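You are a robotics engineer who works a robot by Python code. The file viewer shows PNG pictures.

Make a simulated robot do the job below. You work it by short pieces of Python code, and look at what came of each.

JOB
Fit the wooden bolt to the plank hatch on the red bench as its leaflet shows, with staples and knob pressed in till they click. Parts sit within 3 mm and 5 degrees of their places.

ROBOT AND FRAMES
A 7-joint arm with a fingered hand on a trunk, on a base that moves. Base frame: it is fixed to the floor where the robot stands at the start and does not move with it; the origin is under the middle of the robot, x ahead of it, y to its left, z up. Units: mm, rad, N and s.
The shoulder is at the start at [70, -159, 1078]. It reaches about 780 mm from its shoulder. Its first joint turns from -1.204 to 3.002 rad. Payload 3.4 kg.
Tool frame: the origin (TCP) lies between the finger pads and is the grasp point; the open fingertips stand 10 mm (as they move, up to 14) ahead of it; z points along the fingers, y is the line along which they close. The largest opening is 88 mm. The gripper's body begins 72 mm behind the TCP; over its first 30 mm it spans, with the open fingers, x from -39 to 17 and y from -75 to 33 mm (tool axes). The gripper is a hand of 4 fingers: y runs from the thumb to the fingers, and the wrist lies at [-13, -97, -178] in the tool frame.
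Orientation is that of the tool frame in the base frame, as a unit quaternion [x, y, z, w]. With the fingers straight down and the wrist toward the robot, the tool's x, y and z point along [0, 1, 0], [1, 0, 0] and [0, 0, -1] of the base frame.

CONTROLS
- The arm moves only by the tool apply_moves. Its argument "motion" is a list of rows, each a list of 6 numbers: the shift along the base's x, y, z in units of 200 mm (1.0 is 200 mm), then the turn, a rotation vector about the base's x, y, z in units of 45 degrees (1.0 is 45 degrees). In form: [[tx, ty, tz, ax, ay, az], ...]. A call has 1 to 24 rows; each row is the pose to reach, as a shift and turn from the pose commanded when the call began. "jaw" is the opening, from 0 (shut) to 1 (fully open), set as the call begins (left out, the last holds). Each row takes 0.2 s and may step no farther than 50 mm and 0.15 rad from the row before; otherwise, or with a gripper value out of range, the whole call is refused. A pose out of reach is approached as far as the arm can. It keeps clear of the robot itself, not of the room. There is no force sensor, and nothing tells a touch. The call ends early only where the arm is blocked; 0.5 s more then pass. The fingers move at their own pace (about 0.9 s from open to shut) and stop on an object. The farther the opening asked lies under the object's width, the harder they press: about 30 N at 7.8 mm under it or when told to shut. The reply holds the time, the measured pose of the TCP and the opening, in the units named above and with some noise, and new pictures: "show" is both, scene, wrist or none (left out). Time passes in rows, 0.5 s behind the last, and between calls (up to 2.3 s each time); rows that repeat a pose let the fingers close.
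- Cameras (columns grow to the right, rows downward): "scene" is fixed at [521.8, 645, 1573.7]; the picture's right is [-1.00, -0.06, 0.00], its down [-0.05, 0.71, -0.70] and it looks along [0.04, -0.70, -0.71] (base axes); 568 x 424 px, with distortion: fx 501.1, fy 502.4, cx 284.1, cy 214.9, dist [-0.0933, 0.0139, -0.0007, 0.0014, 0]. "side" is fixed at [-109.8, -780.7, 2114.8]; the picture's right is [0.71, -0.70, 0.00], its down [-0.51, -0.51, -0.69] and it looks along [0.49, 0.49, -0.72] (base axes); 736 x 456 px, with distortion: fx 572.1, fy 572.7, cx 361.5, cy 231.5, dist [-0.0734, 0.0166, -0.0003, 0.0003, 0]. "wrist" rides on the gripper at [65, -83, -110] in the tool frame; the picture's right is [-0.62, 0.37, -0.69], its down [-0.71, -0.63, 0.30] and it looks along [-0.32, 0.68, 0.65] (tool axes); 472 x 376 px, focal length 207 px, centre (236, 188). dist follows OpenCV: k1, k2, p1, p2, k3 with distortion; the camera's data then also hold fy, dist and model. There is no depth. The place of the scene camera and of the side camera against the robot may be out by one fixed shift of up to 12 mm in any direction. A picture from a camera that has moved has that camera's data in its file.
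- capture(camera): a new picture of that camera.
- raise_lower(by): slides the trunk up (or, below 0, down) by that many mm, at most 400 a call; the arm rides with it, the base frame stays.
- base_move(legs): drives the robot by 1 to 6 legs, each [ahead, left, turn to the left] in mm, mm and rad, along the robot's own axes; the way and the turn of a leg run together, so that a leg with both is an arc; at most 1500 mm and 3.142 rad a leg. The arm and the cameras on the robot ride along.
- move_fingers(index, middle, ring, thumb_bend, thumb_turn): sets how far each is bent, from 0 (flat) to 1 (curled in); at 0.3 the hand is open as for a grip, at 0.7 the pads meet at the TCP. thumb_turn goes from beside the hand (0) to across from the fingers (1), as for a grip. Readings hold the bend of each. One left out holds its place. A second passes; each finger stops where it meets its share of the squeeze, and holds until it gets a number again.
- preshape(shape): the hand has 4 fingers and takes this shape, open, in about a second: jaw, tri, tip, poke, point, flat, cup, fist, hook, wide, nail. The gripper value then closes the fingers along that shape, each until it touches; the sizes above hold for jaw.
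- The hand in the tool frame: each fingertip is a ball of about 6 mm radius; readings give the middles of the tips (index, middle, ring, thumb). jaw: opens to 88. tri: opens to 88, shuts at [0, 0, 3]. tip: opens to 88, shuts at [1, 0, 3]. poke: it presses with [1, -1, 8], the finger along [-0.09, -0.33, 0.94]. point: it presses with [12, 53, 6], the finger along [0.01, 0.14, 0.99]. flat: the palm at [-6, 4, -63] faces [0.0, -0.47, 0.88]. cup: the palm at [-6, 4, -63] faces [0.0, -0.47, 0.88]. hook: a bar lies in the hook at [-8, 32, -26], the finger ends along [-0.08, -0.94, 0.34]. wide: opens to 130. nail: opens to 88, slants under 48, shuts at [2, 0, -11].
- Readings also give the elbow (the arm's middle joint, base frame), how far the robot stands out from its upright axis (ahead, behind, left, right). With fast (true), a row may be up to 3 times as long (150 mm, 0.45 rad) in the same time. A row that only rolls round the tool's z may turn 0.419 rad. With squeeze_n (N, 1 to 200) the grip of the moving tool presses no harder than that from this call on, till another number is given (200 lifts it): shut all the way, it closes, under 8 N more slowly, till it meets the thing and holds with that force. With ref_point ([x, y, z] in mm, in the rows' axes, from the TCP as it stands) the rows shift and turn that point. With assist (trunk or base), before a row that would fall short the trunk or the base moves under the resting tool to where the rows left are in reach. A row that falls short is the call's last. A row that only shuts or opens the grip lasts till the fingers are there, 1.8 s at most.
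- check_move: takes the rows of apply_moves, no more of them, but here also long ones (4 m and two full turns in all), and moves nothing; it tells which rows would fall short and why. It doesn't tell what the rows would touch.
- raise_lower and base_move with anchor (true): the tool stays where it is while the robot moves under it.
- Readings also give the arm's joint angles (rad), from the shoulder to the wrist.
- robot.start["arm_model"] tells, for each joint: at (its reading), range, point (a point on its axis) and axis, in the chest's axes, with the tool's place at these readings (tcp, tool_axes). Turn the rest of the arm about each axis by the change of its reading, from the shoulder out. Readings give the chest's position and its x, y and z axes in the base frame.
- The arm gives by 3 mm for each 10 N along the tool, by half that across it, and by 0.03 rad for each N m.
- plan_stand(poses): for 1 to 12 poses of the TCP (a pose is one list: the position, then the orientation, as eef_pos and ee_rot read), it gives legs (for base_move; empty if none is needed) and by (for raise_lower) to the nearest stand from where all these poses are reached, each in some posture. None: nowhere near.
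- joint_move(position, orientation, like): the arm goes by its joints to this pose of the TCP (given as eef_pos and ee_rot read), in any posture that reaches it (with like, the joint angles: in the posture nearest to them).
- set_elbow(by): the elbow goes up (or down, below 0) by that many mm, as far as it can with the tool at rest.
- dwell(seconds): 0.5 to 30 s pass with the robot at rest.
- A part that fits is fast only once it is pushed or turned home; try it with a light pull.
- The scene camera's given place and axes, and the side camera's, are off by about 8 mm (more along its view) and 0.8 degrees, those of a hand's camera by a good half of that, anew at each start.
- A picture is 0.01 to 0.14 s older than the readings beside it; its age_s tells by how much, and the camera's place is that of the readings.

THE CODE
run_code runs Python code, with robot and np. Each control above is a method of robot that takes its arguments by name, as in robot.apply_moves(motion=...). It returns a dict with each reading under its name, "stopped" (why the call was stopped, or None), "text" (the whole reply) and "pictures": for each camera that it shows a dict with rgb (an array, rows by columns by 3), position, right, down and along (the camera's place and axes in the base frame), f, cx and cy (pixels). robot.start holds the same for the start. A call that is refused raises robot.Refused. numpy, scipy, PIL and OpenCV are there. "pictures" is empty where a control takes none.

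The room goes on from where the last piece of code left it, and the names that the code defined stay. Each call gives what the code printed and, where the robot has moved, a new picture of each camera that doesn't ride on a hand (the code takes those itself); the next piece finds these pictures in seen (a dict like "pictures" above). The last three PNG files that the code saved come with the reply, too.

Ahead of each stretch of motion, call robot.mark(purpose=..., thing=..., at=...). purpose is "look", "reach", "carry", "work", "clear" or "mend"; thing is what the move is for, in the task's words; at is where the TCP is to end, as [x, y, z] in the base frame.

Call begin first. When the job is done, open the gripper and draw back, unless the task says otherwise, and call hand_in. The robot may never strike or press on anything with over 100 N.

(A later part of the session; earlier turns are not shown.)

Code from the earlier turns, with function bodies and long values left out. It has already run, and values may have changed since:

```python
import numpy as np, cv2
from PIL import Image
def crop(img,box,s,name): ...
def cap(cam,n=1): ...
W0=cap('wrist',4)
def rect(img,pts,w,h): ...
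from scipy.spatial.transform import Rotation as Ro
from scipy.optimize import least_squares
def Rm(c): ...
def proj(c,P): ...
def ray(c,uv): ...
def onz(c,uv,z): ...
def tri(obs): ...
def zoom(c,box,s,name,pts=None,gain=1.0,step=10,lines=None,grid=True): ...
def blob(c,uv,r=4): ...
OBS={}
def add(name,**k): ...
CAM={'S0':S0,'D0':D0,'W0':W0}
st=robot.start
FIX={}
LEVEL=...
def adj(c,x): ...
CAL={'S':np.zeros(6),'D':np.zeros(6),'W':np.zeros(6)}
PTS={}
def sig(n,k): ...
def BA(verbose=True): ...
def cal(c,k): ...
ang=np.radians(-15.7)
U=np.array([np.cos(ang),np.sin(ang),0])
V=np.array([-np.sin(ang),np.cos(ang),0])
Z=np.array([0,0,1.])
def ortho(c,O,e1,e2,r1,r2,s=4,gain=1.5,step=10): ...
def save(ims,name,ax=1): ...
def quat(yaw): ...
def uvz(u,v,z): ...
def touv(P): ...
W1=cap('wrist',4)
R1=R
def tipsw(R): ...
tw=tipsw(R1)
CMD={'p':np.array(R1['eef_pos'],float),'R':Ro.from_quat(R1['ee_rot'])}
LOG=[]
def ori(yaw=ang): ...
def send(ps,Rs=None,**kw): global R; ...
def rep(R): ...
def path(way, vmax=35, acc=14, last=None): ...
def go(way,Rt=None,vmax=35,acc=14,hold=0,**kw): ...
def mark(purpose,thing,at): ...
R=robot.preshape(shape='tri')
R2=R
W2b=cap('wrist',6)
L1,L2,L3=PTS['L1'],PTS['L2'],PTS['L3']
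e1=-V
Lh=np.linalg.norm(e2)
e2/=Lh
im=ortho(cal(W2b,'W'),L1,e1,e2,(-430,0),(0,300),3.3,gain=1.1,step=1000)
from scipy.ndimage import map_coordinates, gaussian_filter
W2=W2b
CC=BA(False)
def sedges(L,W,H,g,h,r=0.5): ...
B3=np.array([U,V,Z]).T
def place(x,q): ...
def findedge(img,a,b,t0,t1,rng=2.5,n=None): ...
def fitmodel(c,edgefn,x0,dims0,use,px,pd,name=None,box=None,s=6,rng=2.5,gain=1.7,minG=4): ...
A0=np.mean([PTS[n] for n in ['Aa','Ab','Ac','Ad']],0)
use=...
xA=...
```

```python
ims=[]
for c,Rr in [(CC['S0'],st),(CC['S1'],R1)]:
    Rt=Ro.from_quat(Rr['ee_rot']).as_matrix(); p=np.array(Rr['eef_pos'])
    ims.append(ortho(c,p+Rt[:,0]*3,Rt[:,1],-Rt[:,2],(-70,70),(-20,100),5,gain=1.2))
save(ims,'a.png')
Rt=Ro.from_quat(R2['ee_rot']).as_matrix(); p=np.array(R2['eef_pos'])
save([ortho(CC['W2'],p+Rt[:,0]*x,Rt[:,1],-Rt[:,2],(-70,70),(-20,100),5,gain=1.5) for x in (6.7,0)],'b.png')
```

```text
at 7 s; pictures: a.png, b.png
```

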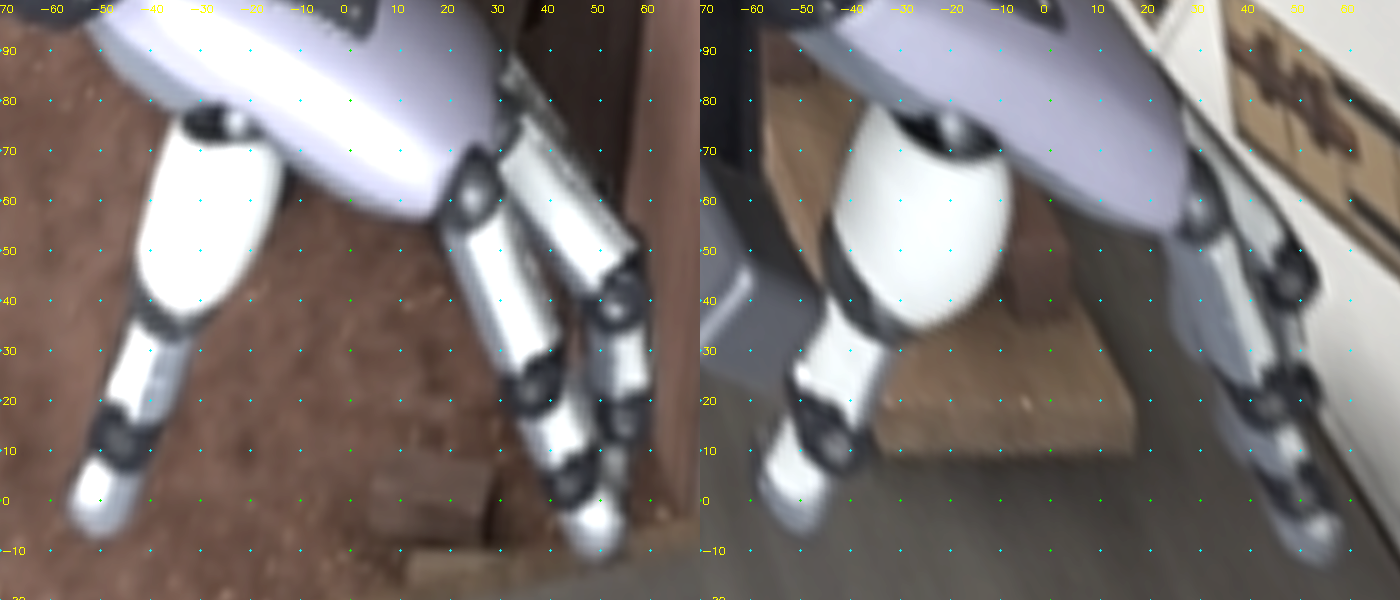

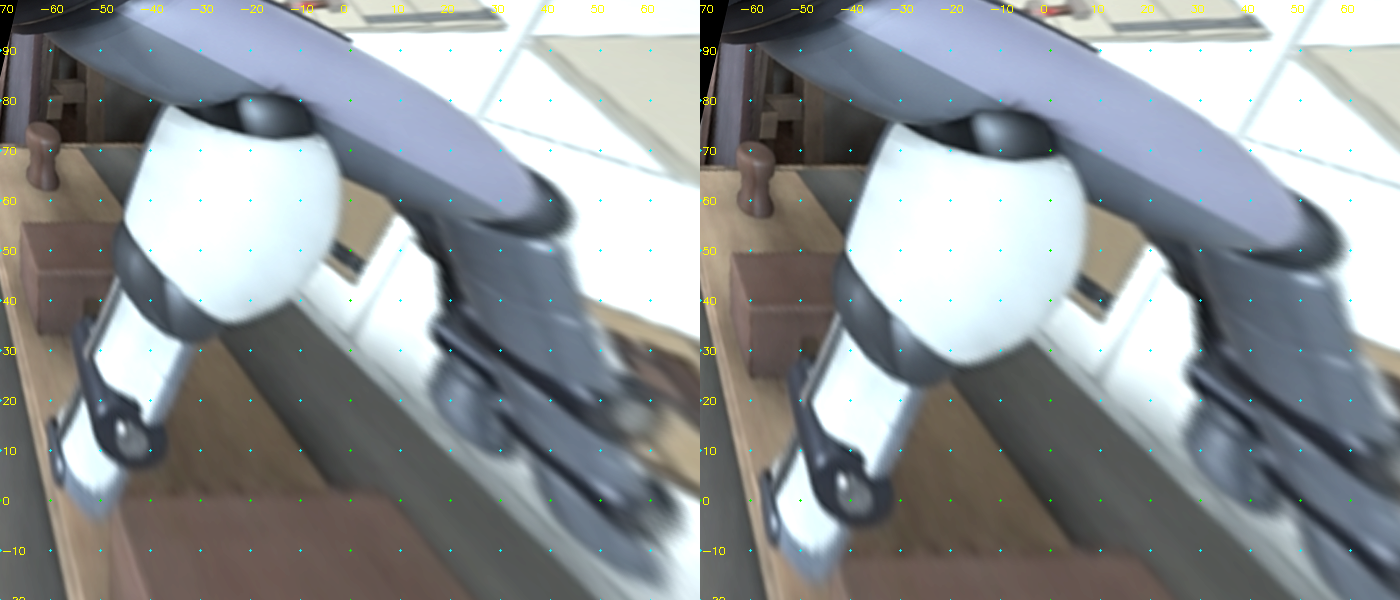

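```python
gA=uvz(684.2,125.0,826.0)
mark('reach','first staple',gA)
go([gA+uvz(0.8,-1.2,-1.0)],vmax=14,acc=8)
W3=cap('wrist',4); R3=R
xA3=fitmodel(cal(W3,'W'),sedges,xA[:6],xA[6:],{'far':(0,.5),'topm':(0.3,1),'f1':(0,1),'f2':(0,1),'vfp':(0,1),'under':(0,.6),'in1':(0,1),'in2':(0,.7),'vnp':(0,1)},[3,3,1,.003,.003,.05],[.3,.3,.3,.3,.3],'a.png',(130,160,280,320),7)
```

```text
t 8.5 stop None cmd [685.  123.8 825. ] meas [683.4 125.7 826.4] rot uvz deg [0.16 0.02 0.17] open 86.2 bend [0.31, 0.3, 0.95, 0.3, 0.97] tips [[6.7, 48.1, 2.0], [-7.3, 50.2, 3.6], [-20.8, -6.2, -45.6], [-0.2, -50.2, 1.1]]
fit uvz [682.94 123.55 834.9 ] rot deg [-0.07 -0.07  0.17] dims [74.52 25.43 30.76 15.43 18.74]
{'far': (2, 0.24, 0.55), 'topm': (13, 0.13, 0.57), 'f1': (6, 0.06, 0.12), 'f2': (4, 0.21, 0.05), 'vfp': (5, 0.26, 0.31), 'under': (4, -0.2, 0.07), 'in1': (3, 0.38, 0.53), 'in2': (2, -0.02, 0.2), 'vnp': (3, -0.05, 0.66)}
at 8 s; pictures: scene, side, a.png
```

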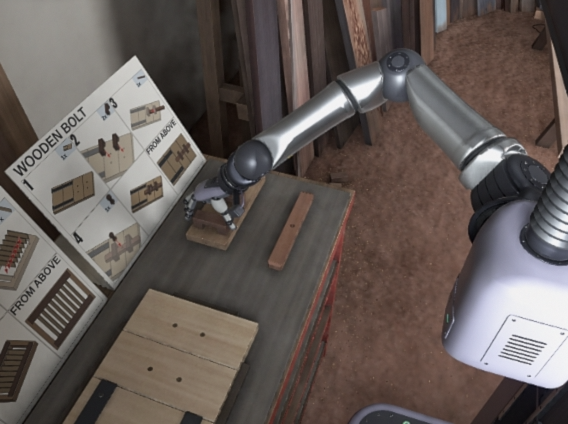

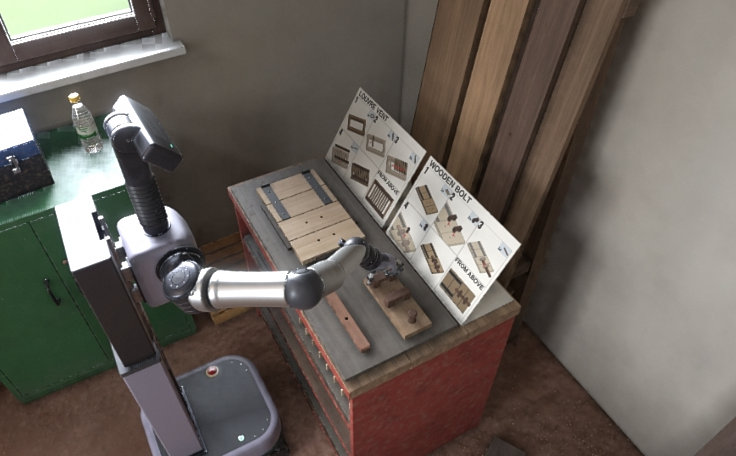

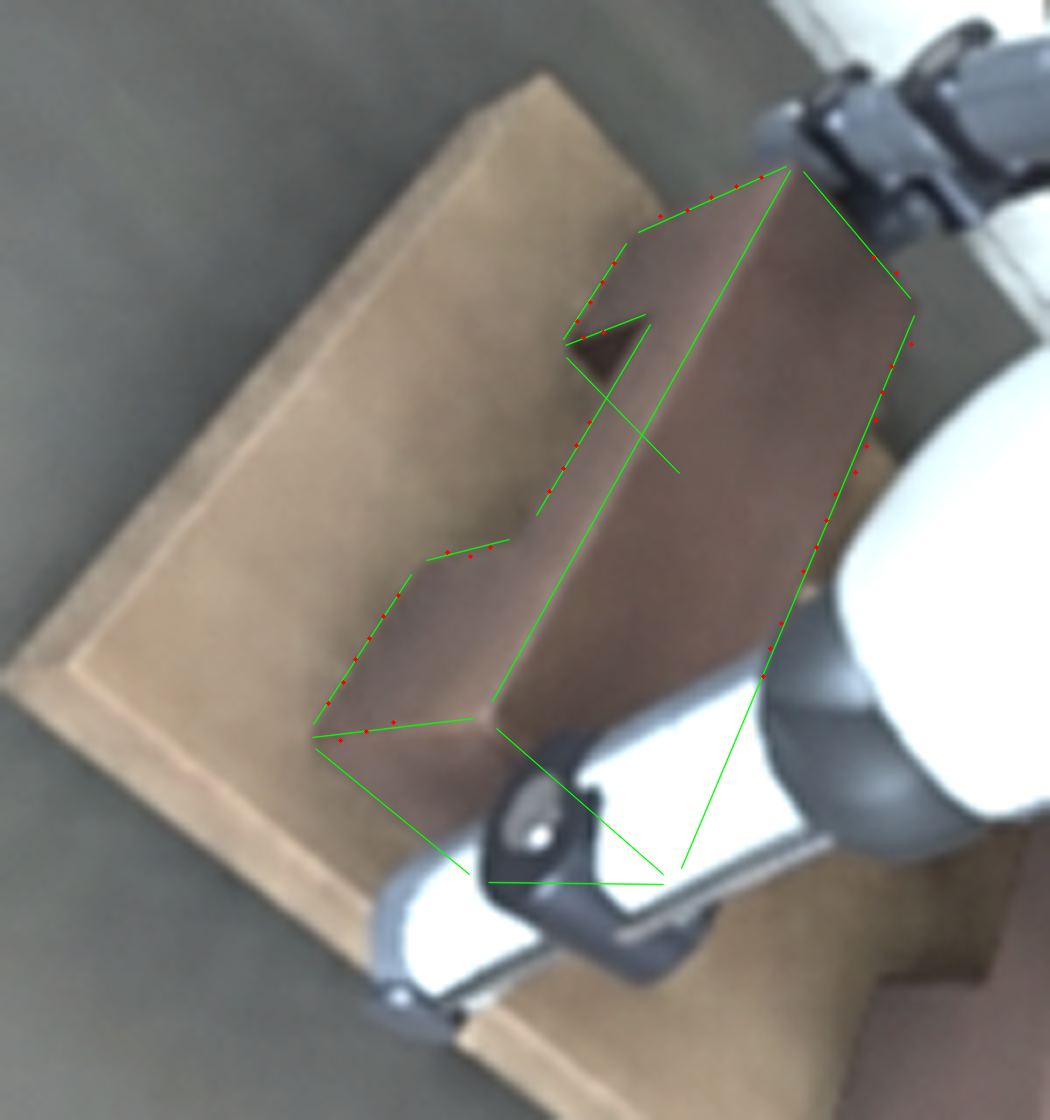

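```python
def camtcp(W):
    # TCP pose implied by the wrist camera's given pose
    Rt=Rm(W).T@MR; return W['position']-Rt@MP, Rt
ms=[];mr=[]
for W,Rr in [(W0,st),(W1,R1),(W2,R2),(W3,R3)]:
    Rt=Ro.from_quat(Rr['ee_rot']).as_matrix(); ms.append(Rt.T@(W['position']-np.array(Rr['eef_pos']))); mr.append(Rm(W)@Rt); print(ms[-1].round(2),W['age_s'])
MP=np.array([65.2,-83.,-109.6]); MR=Ro.from_matrix(np.array(mr)).mean().as_matrix()
W3b=cap('wrist',4); print(W3['position'],W3b['position'],W3b['age_s'])
print(touv(camtcp(W2)[0]),touv(camtcp(W3)[0]),touv(camtcp(W3b)[0]))
zoom(W3b,(120,150,360,376),6,'a.png',gain=1.7,pts=proj(cal(W3b,'W'),[PTS[n] for n in ['Aa','Ab','Ac','Ad','T1','T2','Bb','Bc','Kt']]))
print(np.abs(W3b['rgb'].astype(float)-W3['rgb']).mean())
```

```text
[  65.85  -83.65 -108.49] 0.021
[  65.51  -82.75 -109.49] 0.025
[  65.91  -83.31 -107.98] 0.053
[  64.76  -82.61 -109.99] 0.038
[629.6  20.3 936.6] [629.6  20.3 936.6] 0.038
[679.89858084 127.74073432 867.98917322] [683.71872713 125.22522627 826.77320594] [683.71872713 125.22522627 826.77320594]
1.8118088111551869
at 8 s; pictures: a.png
```

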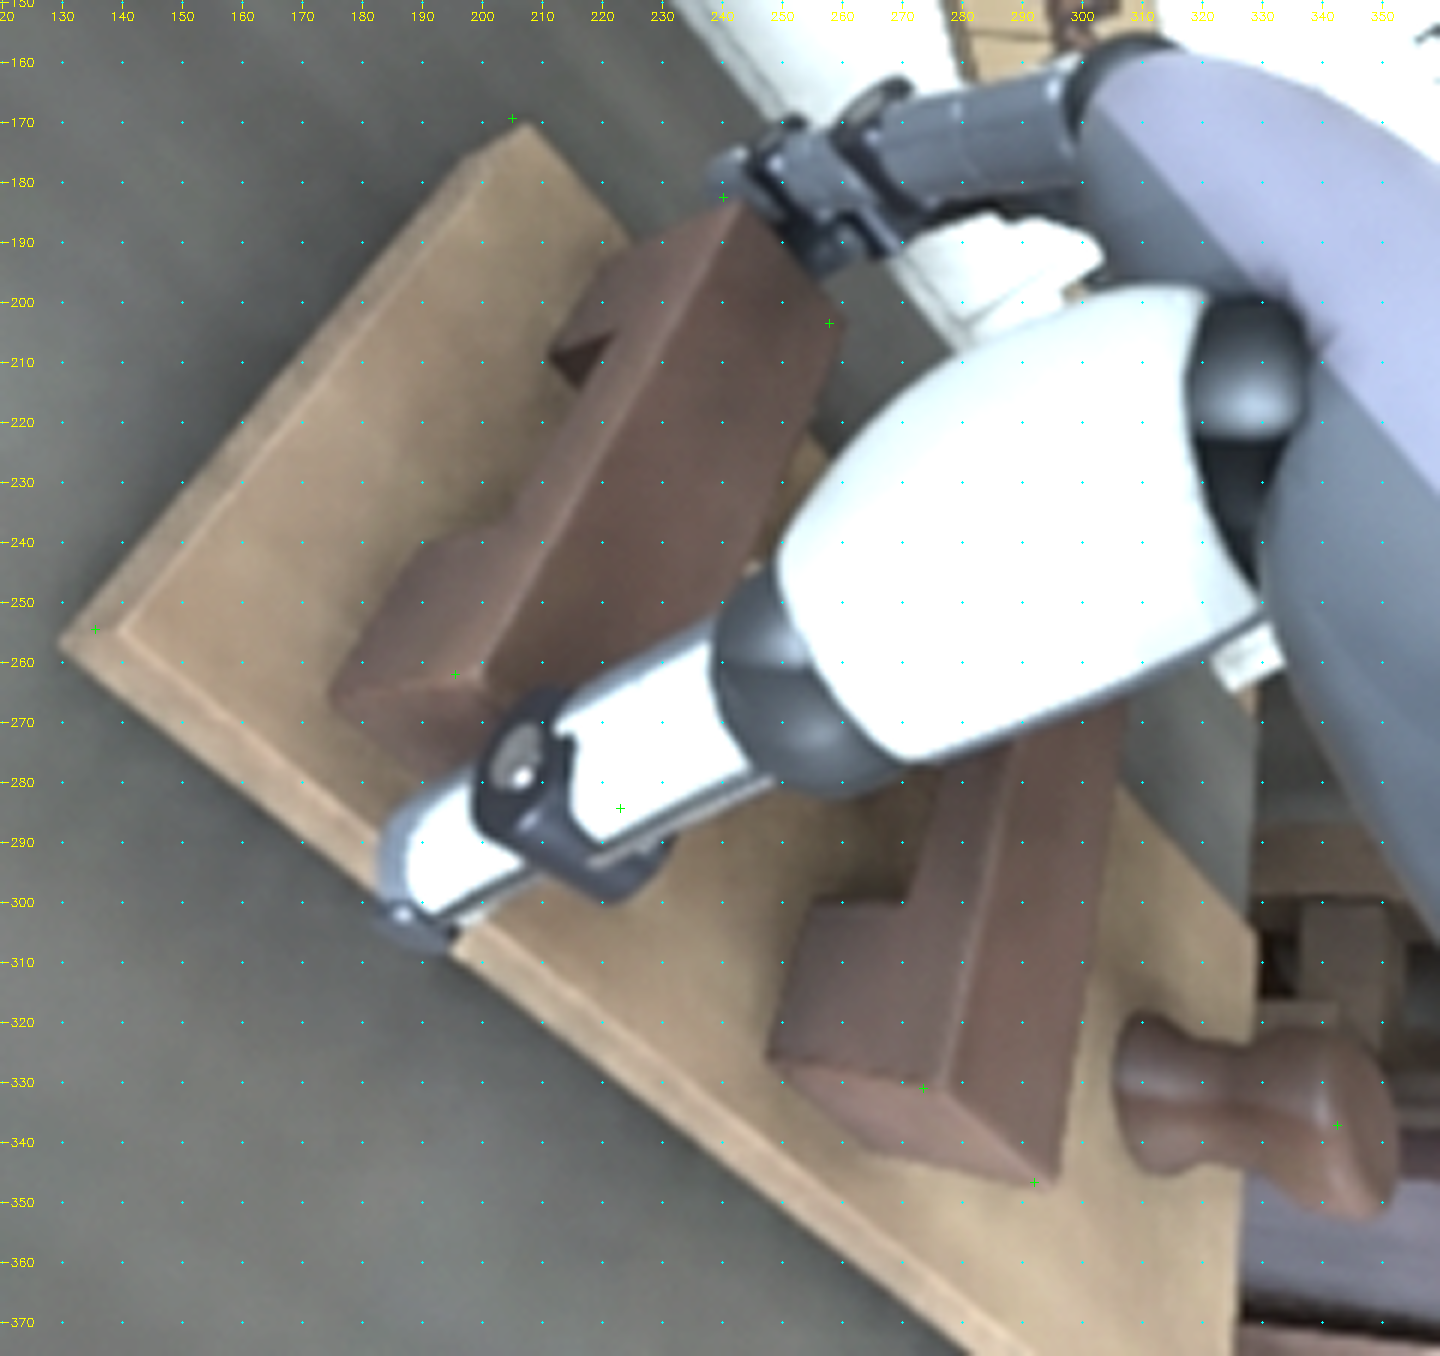

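```python
def fuse(W,Rr):
    W=dict(W); Rt=Ro.from_quat(Rr['ee_rot']).as_matrix(); p2,Rt2=camtcp(W)
    Rf=Ro.from_matrix([Rt,Rt2]).mean().as_matrix(); pf=(np.array(Rr['eef_pos'])+p2)/2
    W['position']=pf+Rf@MP; W['right'],W['down'],W['along']=MR@Rf.T; W['tcp']=pf; W['Rt']=Rf; W['cmd']=CMD['p'].copy()
    return W
def wcap(n=4): return fuse(cap('wrist',n),R)
for k,W,Rr in [('W0',W0,st),('W1',W1,R1),('W2',W2,R2),('W3',W3b,R3)]: CAM[k]=fuse(W,Rr)
for n,uv in dict(Aa=(243,183),Ad=(260.8,203.5),Ab=(199.5,262.3),Bb=(277.2,331.3),Bc=(296,347.3),T1=(207.7,169.8),T2=(139.7,255.3),Kt=(345.3,337.5)).items(): add(n,W3=uv)
add('C1',W2=(56.8,48.5))
import inspect
def BA(verbose=True):
    names=[n for n in OBS if len(OBS[n])>1 or n in FIX]; wk=[k for k in CAM if k[0]=='W' and any(k in OBS[n] for n in names)]
    P0=[PTS[n] if n in PTS else (FIX[n][0] if n in FIX else tri([(cal(CAM[k],k[0]),v) for k,v in OBS[n].items()])[0]) for n in names]
    x0=np.r_[CAL['S'],CAL['D'],CAL['W'],np.zeros(6*len(wk)),np.ravel(P0)]
    idx={n:i for i,n in enumerate(names)}
    by={k:[n for n in names if k in OBS[n]] for k in CAM}
    def cams(x):
        C={}
        for k in CAM:
            if not by[k]: continue
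            j='SDW'.index(k[0]); C[k]=adj(CAM[k],x[6*j:6*j+6])
            if k in wk: i=18+6*wk.index(k); C[k]=adj(C[k],x[i:i+6])
        return C
    def f(x):
        C=cams(x); P=x[18+6*len(wk):].reshape(-1,3); r=[]
        for k in C:
            ns=by[k]; e=proj(C[k],P[[idx[n] for n in ns]])-np.array([OBS[n][k] for n in ns])
            r.append((e/np.array([sig(n,k) for n in ns])[:,None]).ravel())
        for n in FIX:
            if n in idx: r.append((P[idx[n]]-FIX[n][0])/FIX[n][1])
        for L in LEVEL:
            z=P[[idx[n] for n in L if n in idx],2]; r.append((z-z.mean())/0.3)
        r+= [x[0:3]/10,x[3:6]/0.012,x[6:9]/10,x[9:12]/0.012,x[12:15]/3,x[15:18]/0.006]
        for i in range(len(wk)): r+=[x[18+6*i:21+6*i]/0.7,x[21+6*i:24+6*i]/0.002]
        return np.concatenate(r)
    s=least_squares(f,x0,loss='soft_l1',f_scale=2,x_scale='jac'); x=s.x
    CAL['S'],CAL['D'],CAL['W']=x[:6],x[6:12],x[12:18]
    P=x[18+6*len(wk):].reshape(-1,3); C=cams(x)
    sd=np.sqrt(np.diag(np.linalg.pinv(s.jac.T@s.jac))); 
    for n in names: PTS[n]=P[idx[n]]
    print('cost',round(s.cost,1),len(s.fun)-len(x)); 
    for j,k in enumerate('SDW'): print(k,CAL[k][:3].round(1),np.degrees(CAL[k][3:]).round(2),'+-',sd[6*j:6*j+3].round(1),np.degrees(sd[6*j+3:6*j+6]).round(2))
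    for i,k in enumerate(wk): print(k,touv(Rm(C[k]).T@x[18+6*i:21+6*i]).round(2),np.degrees(x[21+6*i:24+6*i]).round(2))
    return C
def show(ns):
    for n in ns: print(n,touv(PTS[n]).round(1),{k:tuple((proj(CC[k],PTS[n])[0]-v).round(1).tolist()) for k,v in OBS[n].items()})
CC=BA(); show(['H1','H2','H3','H4','BH','Kt','Aa','Ab','Ac','Ad','Ba','Bb','Bc','Bd','T2','C1'])
use3={'far':(0,.5),'topm':(0.45,1),'f1':(0,1),'f2':(0,1),'vfp':(0,1),'under':(0,.6),'in1':(0,1),'in2':(0,.7),'vnp':(0,1)}
A0=np.mean([PTS[n] for n in ['Aa','Ab','Ac','Ad']],0)
xA2=fitmodel(CC['W2'],sedges,np.r_[touv(A0),0,0,0.0],xA[6:],use,[3,3,0.3,.003,.003,.05],[3,3,3,3,3])
xA3=fitmodel(CC['W3'],sedges,xA2[:6],xA2[6:],use3,[3,3,.3,.003,.003,.05],[1,1,1,1,1])
```

```text
cost 25.4 165
S [13.5 -4.6  4.2] [ 0.22 -0.76  0.47] +- [2.1 2.1 2.1] [0.15 0.15 0.18]
D [-6.9 -5.3  1.3] [-0.14 -0.44 -0.14] +- [5.9 5.5 5.1] [0.19 0.2  0.19]
W [ 0.2 -1.3 -2.4] [ 0.16 -0.1  -0.01] +- [0.6 0.7 1.2] [0.14 0.15 0.18]
W0 [ 0.15 -0.12  0.3 ] [ 0.03 -0.08  0.08]
W1 [ 0.05 -0.07 -0.12] [-0.01  0.05 -0.03]
W2 [-0.05 -0.24  0.25] [ 0.02 -0.03 -0.01]
W3 [-0.16  0.57 -0.36] [-0.02  0.05 -0.03]
H1 [645.6 363.9 805.5] {'S0': (-0.0, 0.1), 'D0': (0.1, 0.0), 'W0': (-0.0, -0.1), 'W1': (0.1, 0.1)}
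H2 [591.5 363.9 805.5] {'S0': (0.0, 0.0), 'D0': (0.2, 0.1), 'W0': (-0.0, 0.0), 'W1': (-0.0, -0.0)}
H3 [645.5 453.2 805.4] {'S0': (0.0, -0.0), 'D0': (0.0, -0.1), 'W0': (0.1, -0.0), 'W1': (-0.0, -0.0)}
H4 [591.7 453.5 805.4] {'S0': (-0.0, -0.0), 'D0': (-0.0, 0.1), 'W0': (0.0, -0.1), 'W1': (-0.0, 0.0)}
BH [527.3  60.1 801.9] {'S0': (0.2, -0.1), 'D0': (0.1, -0.1), 'W1': (-0.1, -0.1)}
Kt [681.7 -34.6 839.4] {'S0': (0.1, 0.2), 'D0': (-0.1, 0.2), 'W1': (-0.1, 0.1), 'W2': (0.1, -0.1), 'W3': (0.1, -0.0)}
Aa [719.6 136.8 832.8] {'S0': (-0.3, -0.0), 'D0': (0.3, 0.3), 'W0': (0.3, 0.3), 'W2': (-0.4, 0.1), 'W3': (0.0, -0.1)}
Ab [646.2 136.  832.7] {'S0': (-0.6, 0.3), 'D0': (-0.0, -0.2), 'W0': (0.5, -0.0), 'W2': (-0.1, 0.2), 'W3': (0.1, 0.1)}
Ac [646.8 111.7 832.7] {'S0': (-0.1, 0.6), 'D0': (0.0, -0.3), 'W0': (0.5, 0.6)}
Ad [719.8 112.1 832.7] {'S0': (0.0, 0.0), 'D0': (-0.3, -0.1), 'W0': (0.1, 0.5), 'W2': (0.2, -0.4), 'W3': (-0.1, 0.2)}
Ba [720.   57.7 832.7] {'S0': (0.1, -0.1), 'D0': (0.0, -0.2)}
Bb [645.9  55.6 832.7] {'S0': (-0.4, -0.0), 'D0': (0.0, -0.1), 'W1': (0.3, -0.4), 'W2': (-0.1, 0.1), 'W3': (-0.0, 0.1)}
Bc [646.2  31.1 832.7] {'S0': (0.1, 0.0), 'D0': (0.0, -0.0), 'W1': (0.2, 0.3), 'W2': (0.2, -0.0), 'W3': (-0.2, -0.1)}
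Bd [720.7  32.1 832.7] {'S0': (-0.0, -0.2), 'D0': (-0.1, -0.1)}
T2 [638.2 158.5 802.7] {'S0': (-0.3, 0.2), 'D0': (0.0, 0.5), 'W0': (1.5, -0.1), 'W2': (-0.0, 0.3), 'W3': (-0.1, -0.2)}
C1 [728.3 309.  805.4] {'S0': (0.1, 0.4), 'D0': (-0.5, 0.1), 'W0': (-0.4, 0.2), 'W1': (-0.1, 0.2), 'W2': (0.3, -0.2)}
fit uvz [683.04 124.44 832.72] rot deg [-0.04  1.13 -0.28] dims [75.34 25.47 30.84 15.73 18.64]
{'far': (5, -0.12, 0.11), 'topm': (16, -0.03, 0.29), 'nbot': (4, -0.35, 0.25), 'f1': (5, 0.12, 0.07), 'f2': (3, 0.33, 0.33), 'vfp': (3, 0.26, 0.35), 'vnm': (2, -1.24, 0.14), 'near': (5, 0.35, 0.08), 'under': (1, -0.02, 0.0), 'in1': (1, -0.7, 0.0), 'in2': (2, -0.44, 0.2), 'vnp': (4, -0.04, 0.17)}
fit uvz [683.76 124.08 832.8 ] rot deg [-0.02  1.04 -0.42] dims [77.14 25.58 31.14 16.2  18.3 ]
{'far': (3, 0.05, 0.43), 'topm': (9, 0.16, 0.63), 'f1': (6, -0.01, 0.05), 'f2': (4, 0.01, 0.05), 'vfp': (5, 0.22, 0.42), 'under': (4, -0.02, 0.11), 'in1': (3, 0.11, 0.62), 'in2': (2, 0.17, 0.15), 'vnp': (6, -0.03, 0.94)}
at 8 s; pictures: none, as the robot has not moved
```

```python
def fitmodel(c,edgefn,x0,dims0,use,px,pd,name=None,box=None,s=6,rng=2.5,gain=1.7,minG=4,quiet=False):
    img=c['rgb'].astype(float); x=np.r_[x0,dims0]; xp=x.copy(); sg=np.r_[px,pd]
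    for it in range(4):
        E=edgefn(*x[6:]); M=[]
        for k,(t0,t1) in use.items():
            a,b=proj(c,place(x,E[k.rstrip('_')]))
            M+=[(k.rstrip('_'),p) for p,g in findedge(img,a,b,t0,t1,rng if it<2 else 1.5) if g>minG]
        def raw(x):
            E=edgefn(*x[6:]); ab={k:proj(c,place(x,E[k])) for k in E}; r=[]
            for k,p in M:
                a,b=ab[k]; d=(b-a)/np.linalg.norm(b-a); r.append((d[0]*(p-a)[1]-d[1]*(p-a)[0]))
            return np.array(r)
        def f(x):
            r=raw(x)/0.5; return np.r_[np.sign(r)*np.sqrt(2*(np.sqrt(1+r*r)-1)),(x-xp)/sg]
        so=least_squares(f,x,x_scale=sg); x=so.x
    res={}
    for (k,p),r in zip(M,raw(x)): res.setdefault(k,[]).append(r)
    print('fit uvz',x[:3].round(2),'rot deg',np.degrees(x[3:6]).round(2),'dims',x[6:].round(2))
    if not quiet: print({k:(len(v),round(float(np.mean(v)),2),round(float(np.std(v)),2)) for k,v in res.items()})
    if name:
        E=edgefn(*x[6:]); im=zoom(c,box,s,None,gain=gain,lines=[proj(c,place(x,e)) for e in E.values()],grid=False)
        for k,p in M: cv2.circle(im,(int(round((p[0]-box[0]+.5)*s-.5)),int(round((p[1]-box[1]+.5)*s-.5))),2,(255,0,0),-1)
        Image.fromarray(im).save(name)
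    return x
mark('reach','first staple',gA)
send([CMD['p']],jaw=0.0)
W4=wcap(); R4=R
a=zoom(W3b,(150,160,290,320),5,None,gain=1.8); b=zoom(W4,(150,160,290,320),5,None,gain=1.8); save([a,b],'a.png')
```

```text
t 9.5 stop None cmd [685.  123.8 825. ] meas [683.3 125.7 826.5] rot uvz deg [0.16 0.02 0.17] open 71.9 bend [0.38, 0.39, 0.95, 0.37, 0.98] tips [[6.7, 41.7, 2.8], [-6.6, 40.8, 2.7], [-20.9, -5.8, -47.9], [-0.2, -44.4, 2.4]]
at 9 s; pictures: scene, side, a.png
```

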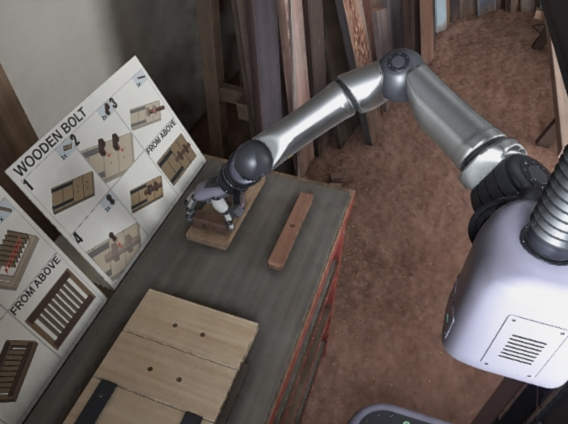

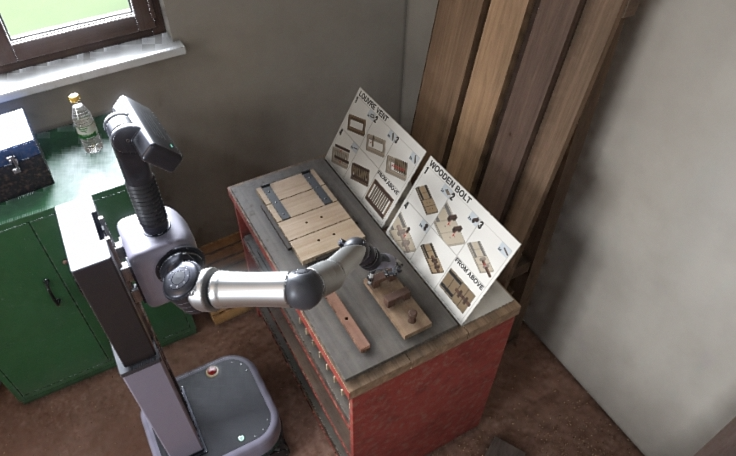

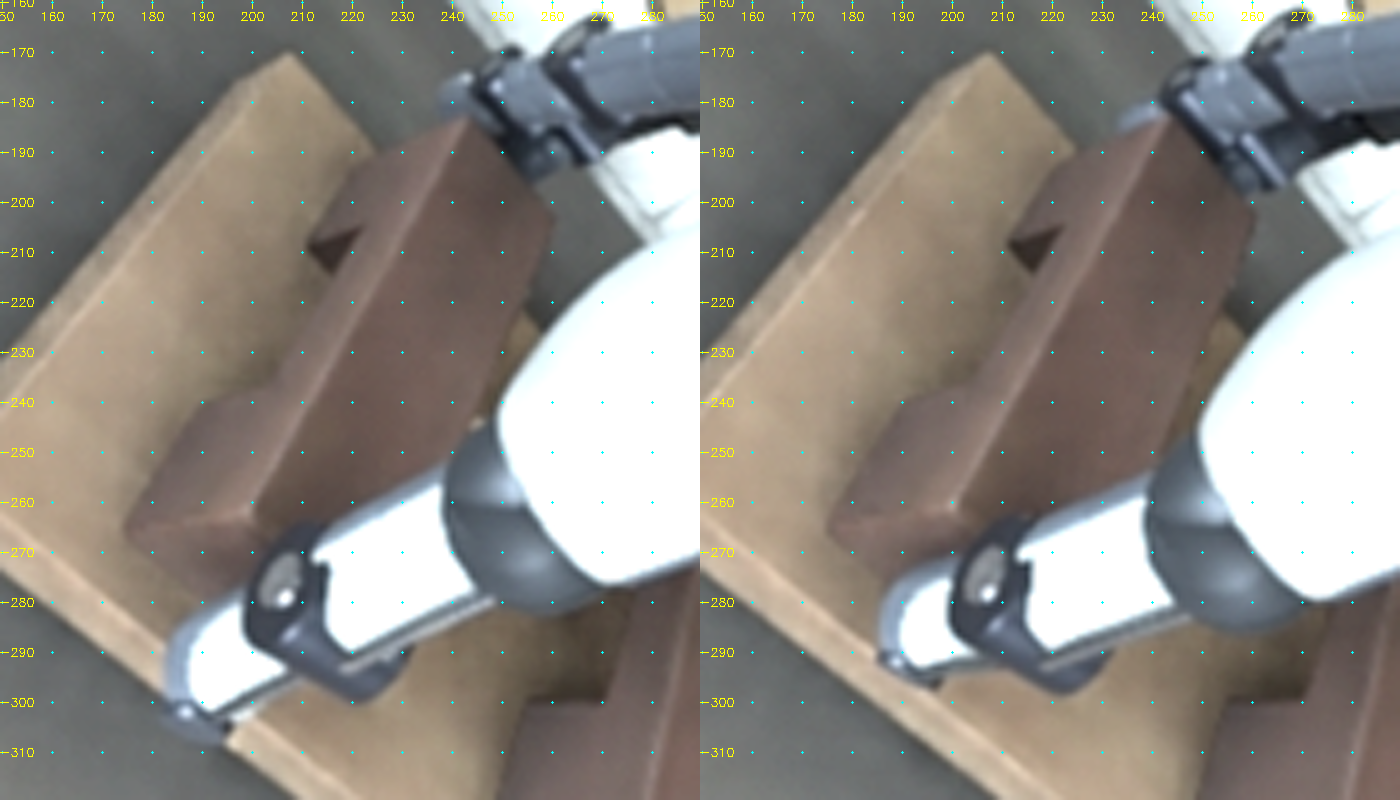

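```python
HI=(PTS['H3']+PTS['H4'])/2; HO=(PTS['H1']+PTS['H2'])/2
mark('carry','first staple',HI+Z*24)
p0=CMD['p'].copy()
send([p0+Z*d for d in (3,8,15,23,29,32)])
W5=wcap(); R5=R; S5=cap('scene',4); D5=cap('side',4)
a=zoom(W4,(140,160,280,320),5,None,gain=1.8); b=zoom(W5,(140,160,280,320),5,None,gain=1.8); save([a,b],'a.png')
zoom(S5,(170,160,270,260),10,'b.png',gain=1.8)
zoom(D5,(350,235,430,315),12,'c.png',gain=1.5)
```

```text
t 11.3 stop None cmd [685.  123.8 857. ] meas [686.8 125.3 859.1] rot uvz deg [0.16 0.02 0.17] open 70.9 bend [0.39, 0.39, 1.0, 0.39, 0.98] tips [[6.3, 40.3, 3.2], [-6.6, 40.8, 2.7], [-21.0, -4.4, -54.0], [0.5, -42.4, 3.3]]
at 11 s; pictures: scene, side, a.png, b.png, c.png
```

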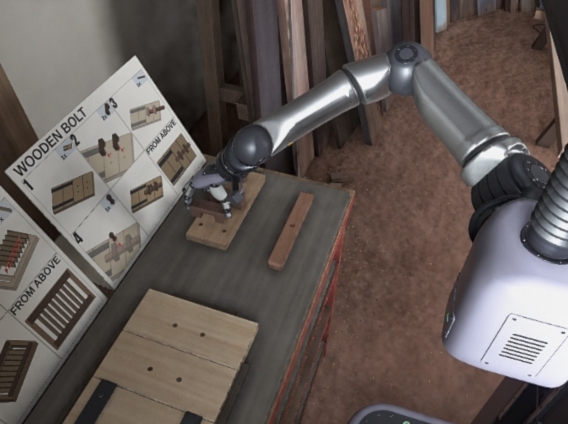

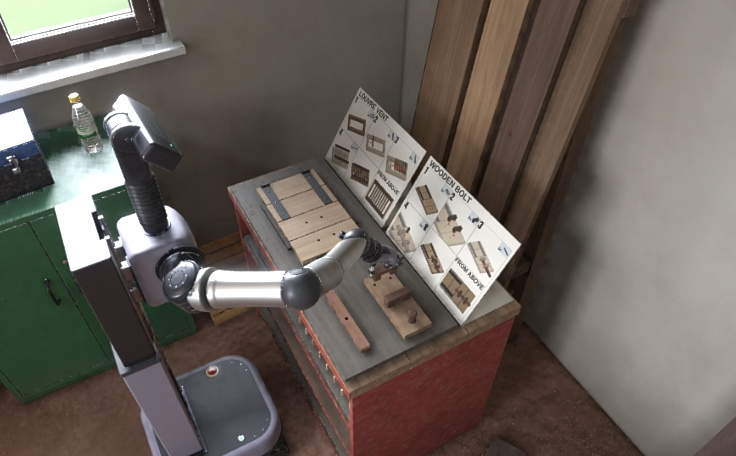

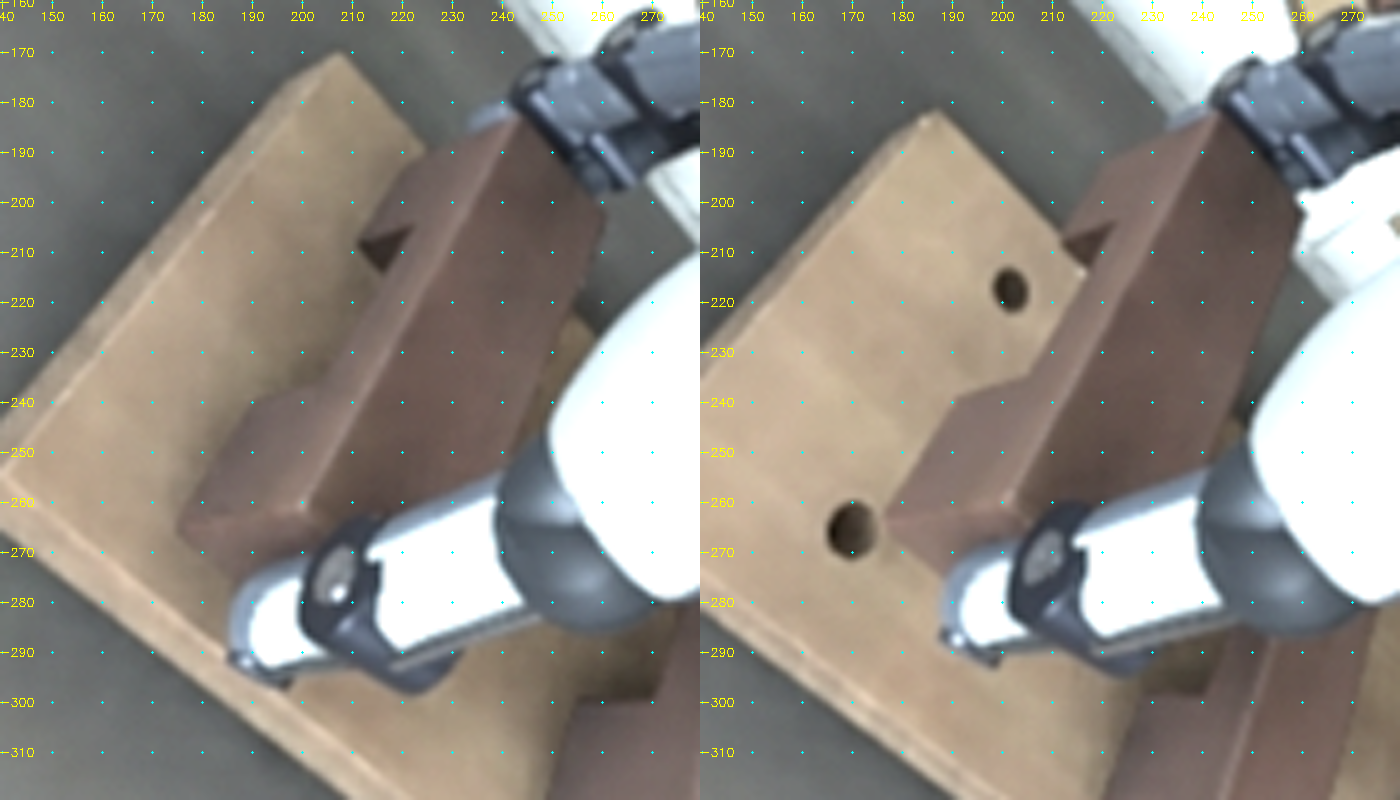

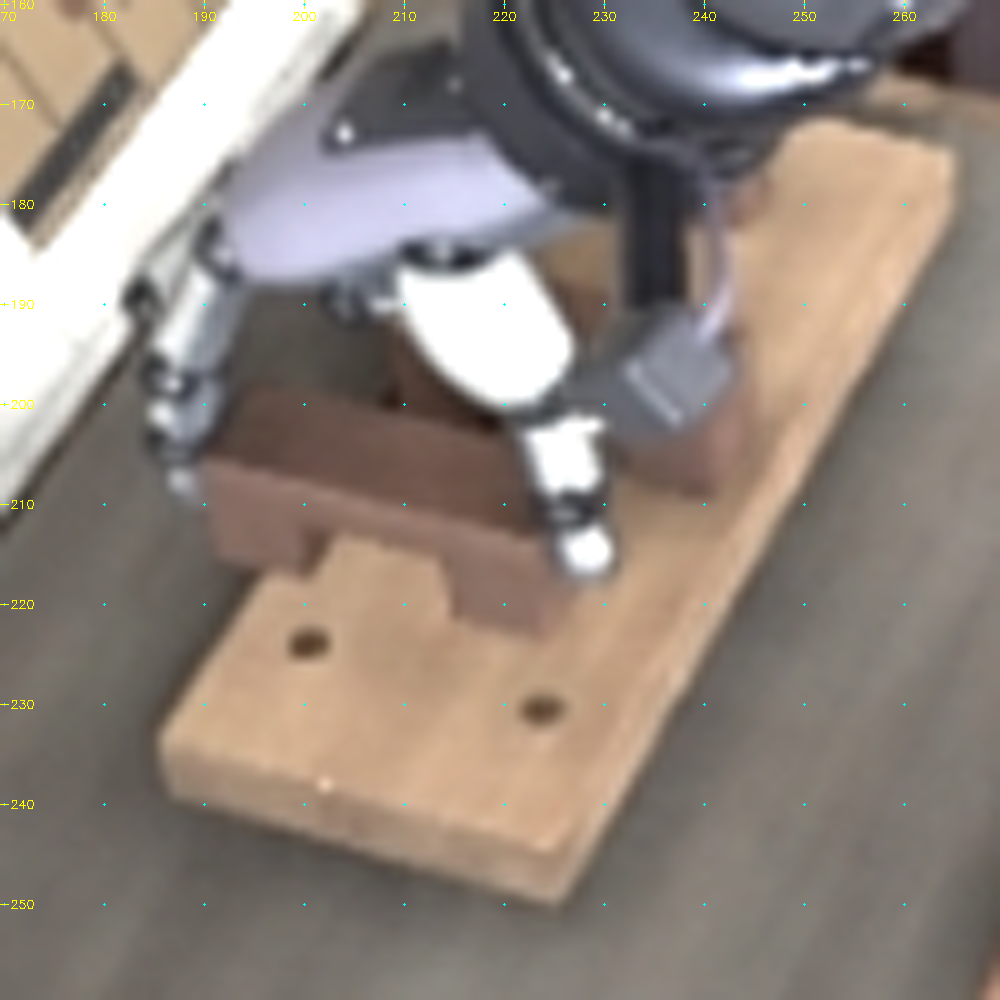

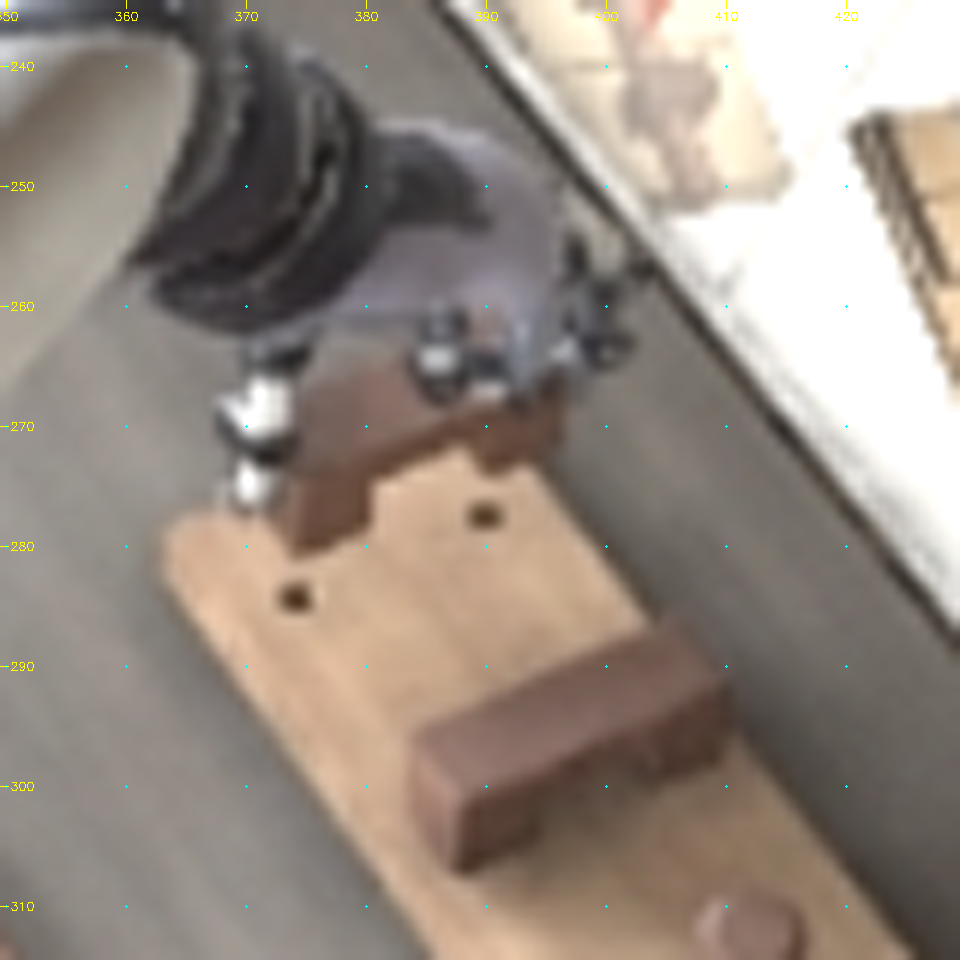

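```python
def hole(c,uv,r,z=None,dia=None):
    # ellipse fit on the rim of a dark hole; returns the pixel of its centre
    g=c['rgb'].astype(float).mean(2); uv=np.array(uv,float)
    for it in range(3):
        P=[]
        for a in np.linspace(0,2*np.pi,36,endpoint=False):
            d=np.array([np.cos(a),np.sin(a)]); s=np.arange(0.5,r+3,0.1); xy=uv+s[:,None]*d
            pr=map_coordinates(g,[xy[:,1],xy[:,0]],order=3,prefilter=False); gr=pr[10:]-pr[:-10]; i=np.argmax(gr)
            P.append(uv+s[5+i]*d)
        e=cv2.fitEllipse(np.float32(P)); uv=np.array(e[0])
    if z is not None:
        Q=touv(onz(c,P,z))[:,:2]; so=least_squares(lambda x:np.linalg.norm(Q-x[:2],axis=1)-x[2],np.r_[Q.mean(0),4],loss='soft_l1',f_scale=0.2)
        print('  hole uv',so.x[:2].round(2),'dia',(2*so.x[2]).round(2),'rms',so.fun.std().round(2))
        return proj(c,uvz(so.x[0],so.x[1],z))[0]
    return uv
CAM['W5']=W5; CAM['S5']=S5; CAM['D5']=D5
add('HA1',W5=hole(cal(W5,'W'),(201.5,217.5),4.5,802.7),S5=blob(S5,(200.4,223.9),3),D5=blob(D5,(389.8,277.4),3))
add('HA2',W5=hole(cal(W5,'W'),(170,265.7),6,802.7),S5=blob(S5,(223.7,230.6),3),D5=blob(D5,(374.1,284.2),3))
add('T1',W5=(187,181.3))
LEVEL[1]+=['HA1','HA2']
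zoom(W5,(100,160,340,376),5,'c.png',gain=1.7,pts=proj(cal(W5,'W'),[PTS[n] for n in ['T1','T2','Bb','Bc','Kt']]))
CC=BA(); show(['H1','H2','H3','H4','HA1','HA2','Aa','Ab','T2'])
SD=np.array([75.3,25.5,30.6,15.9,18.3])
useG={'topm':(0.4,1),'f1':(0,1),'f2':(0,1),'vfp':(0,1),'under':(0,.7),'in1':(0,1),'in2':(0,.7),'vnp':(0,1),'nbot':(.6,1)}
W4c=dict(W4); 
for k in ['position','right','down','along']: W4c[k]=CC['W3'][k]
x4=fitmodel(W4c,sedges,np.r_[683,124.3,832.9,0,0,0],SD,useG,[3,3,.3,.003,.003,.03],[.3]*5,'a.png',(160,170,280,290),8)
x5=fitmodel(CC['W5'],sedges,np.r_[687.5,124.3,865.5,0,0,0],x4[6:],useG,[3,3,1,.02,.02,.03],[.01]*5,'b.png',(160,170,280,290),8)
```

```text
hole uv [712.26 123.81] dia 8.42 rms 0.08
  hole uv [657.98 123.81] dia 8.67 rms 0.18
cost 27.5 175
S [13.9 -4.2  4.1] [ 0.19 -0.72  0.49] +- [2. 2. 2.] [0.14 0.14 0.18]
D [-7.1 -5.8  0.8] [-0.13 -0.46 -0.05] +- [5.9 5.5 4.9] [0.19 0.2  0.18]
W [ 0.1 -1.1 -2.4] [ 0.14 -0.13  0.03] +- [0.6 0.6 1.2] [0.13 0.15 0.18]
W0 [ 0.2  -0.11  0.31] [ 0.03 -0.09  0.08]
W1 [ 0.09 -0.02 -0.1 ] [-0.02  0.05 -0.04]
W2 [ 0.22 -0.27  0.39] [-0.   -0.05 -0.01]
W3 [ 0.16  0.51 -0.21] [-0.04  0.03 -0.03]
W5 [-0.69  0.01 -0.28] [0.05 0.04 0.  ]
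H1 [645.8 363.8 805.4] {'S0': (-0.0, 0.1), 'D0': (0.1, 0.0), 'W0': (-0.0, -0.0), 'W1': (0.1, 0.1)}
H2 [591.7 363.8 805.4] {'S0': (0.0, 0.0), 'D0': (0.1, 0.1), 'W0': (-0.0, 0.0), 'W1': (-0.0, -0.0)}
H3 [645.7 453.2 805.3] {'S0': (0.0, -0.0), 'D0': (-0.0, -0.1), 'W0': (0.1, -0.0), 'W1': (-0.1, -0.0)}
H4 [591.8 453.4 805.3] {'S0': (-0.0, -0.0), 'D0': (-0.0, 0.1), 'W0': (0.0, -0.1), 'W1': (-0.0, 0.0)}
HA1 [710.4 124.2 803.5] {'W5': (0.0, 0.0), 'S5': (-0.0, 0.1), 'D5': (0.1, -0.1)}
HA2 [656.6 124.3 803.6] {'W5': (-0.0, 0.0), 'S5': (-0.0, 0.0), 'D5': (0.2, 0.0)}
Aa [719.9 136.8 832.9] {'S0': (-0.2, -0.0), 'D0': (0.2, 0.4), 'W0': (0.3, 0.3), 'W2': (-0.3, 0.1), 'W3': (0.0, -0.1)}
Ab [646.4 135.9 832.9] {'S0': (-0.6, 0.3), 'D0': (-0.1, -0.2), 'W0': (0.5, -0.0), 'W2': (-0.1, 0.1), 'W3': (0.1, 0.1)}
T2 [638.3 158.6 803.5] {'S0': (-0.2, 0.1), 'D0': (-0.1, 0.3), 'W0': (1.6, -0.2), 'W2': (-0.1, 0.3), 'W3': (-0.1, -0.2)}
fit uvz [683.92 124.19 833.05] rot deg [-0.01 -0.03  0.09] dims [75.48 25.66 30.57 15.8  18.34]
{'topm': (11, 0.12, 0.57), 'f1': (6, 0.1, 0.15), 'f2': (4, 0.06, 0.09), 'vfp': (5, 0.33, 0.24), 'under': (5, 0.04, 0.1), 'in1': (2, -0.15, 0.55), 'in2': (2, 0.21, 0.2), 'vnp': (5, 0.08, 0.67), 'nbot': (2, -0.7, 0.1)}
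fit uvz [685.92 123.83 866.59] rot deg [-1.73  0.58  0.  ] dims [75.48 25.66 30.57 15.8  18.34]
{'topm': (11, 0.17, 0.54), 'f1': (6, 0.22, 0.04), 'f2': (4, -0.14, 0.11), 'vfp': (5, 0.11, 0.1), 'under': (5, -0.18, 0.05), 'in1': (2, -0.1, 0.03), 'in2': (2, 0.38, 0.04), 'vnp': (4, 0.19, 0.06), 'nbot': (2, -0.41, 0.0)}
at 11 s; pictures: c.png, a.png, b.png
```

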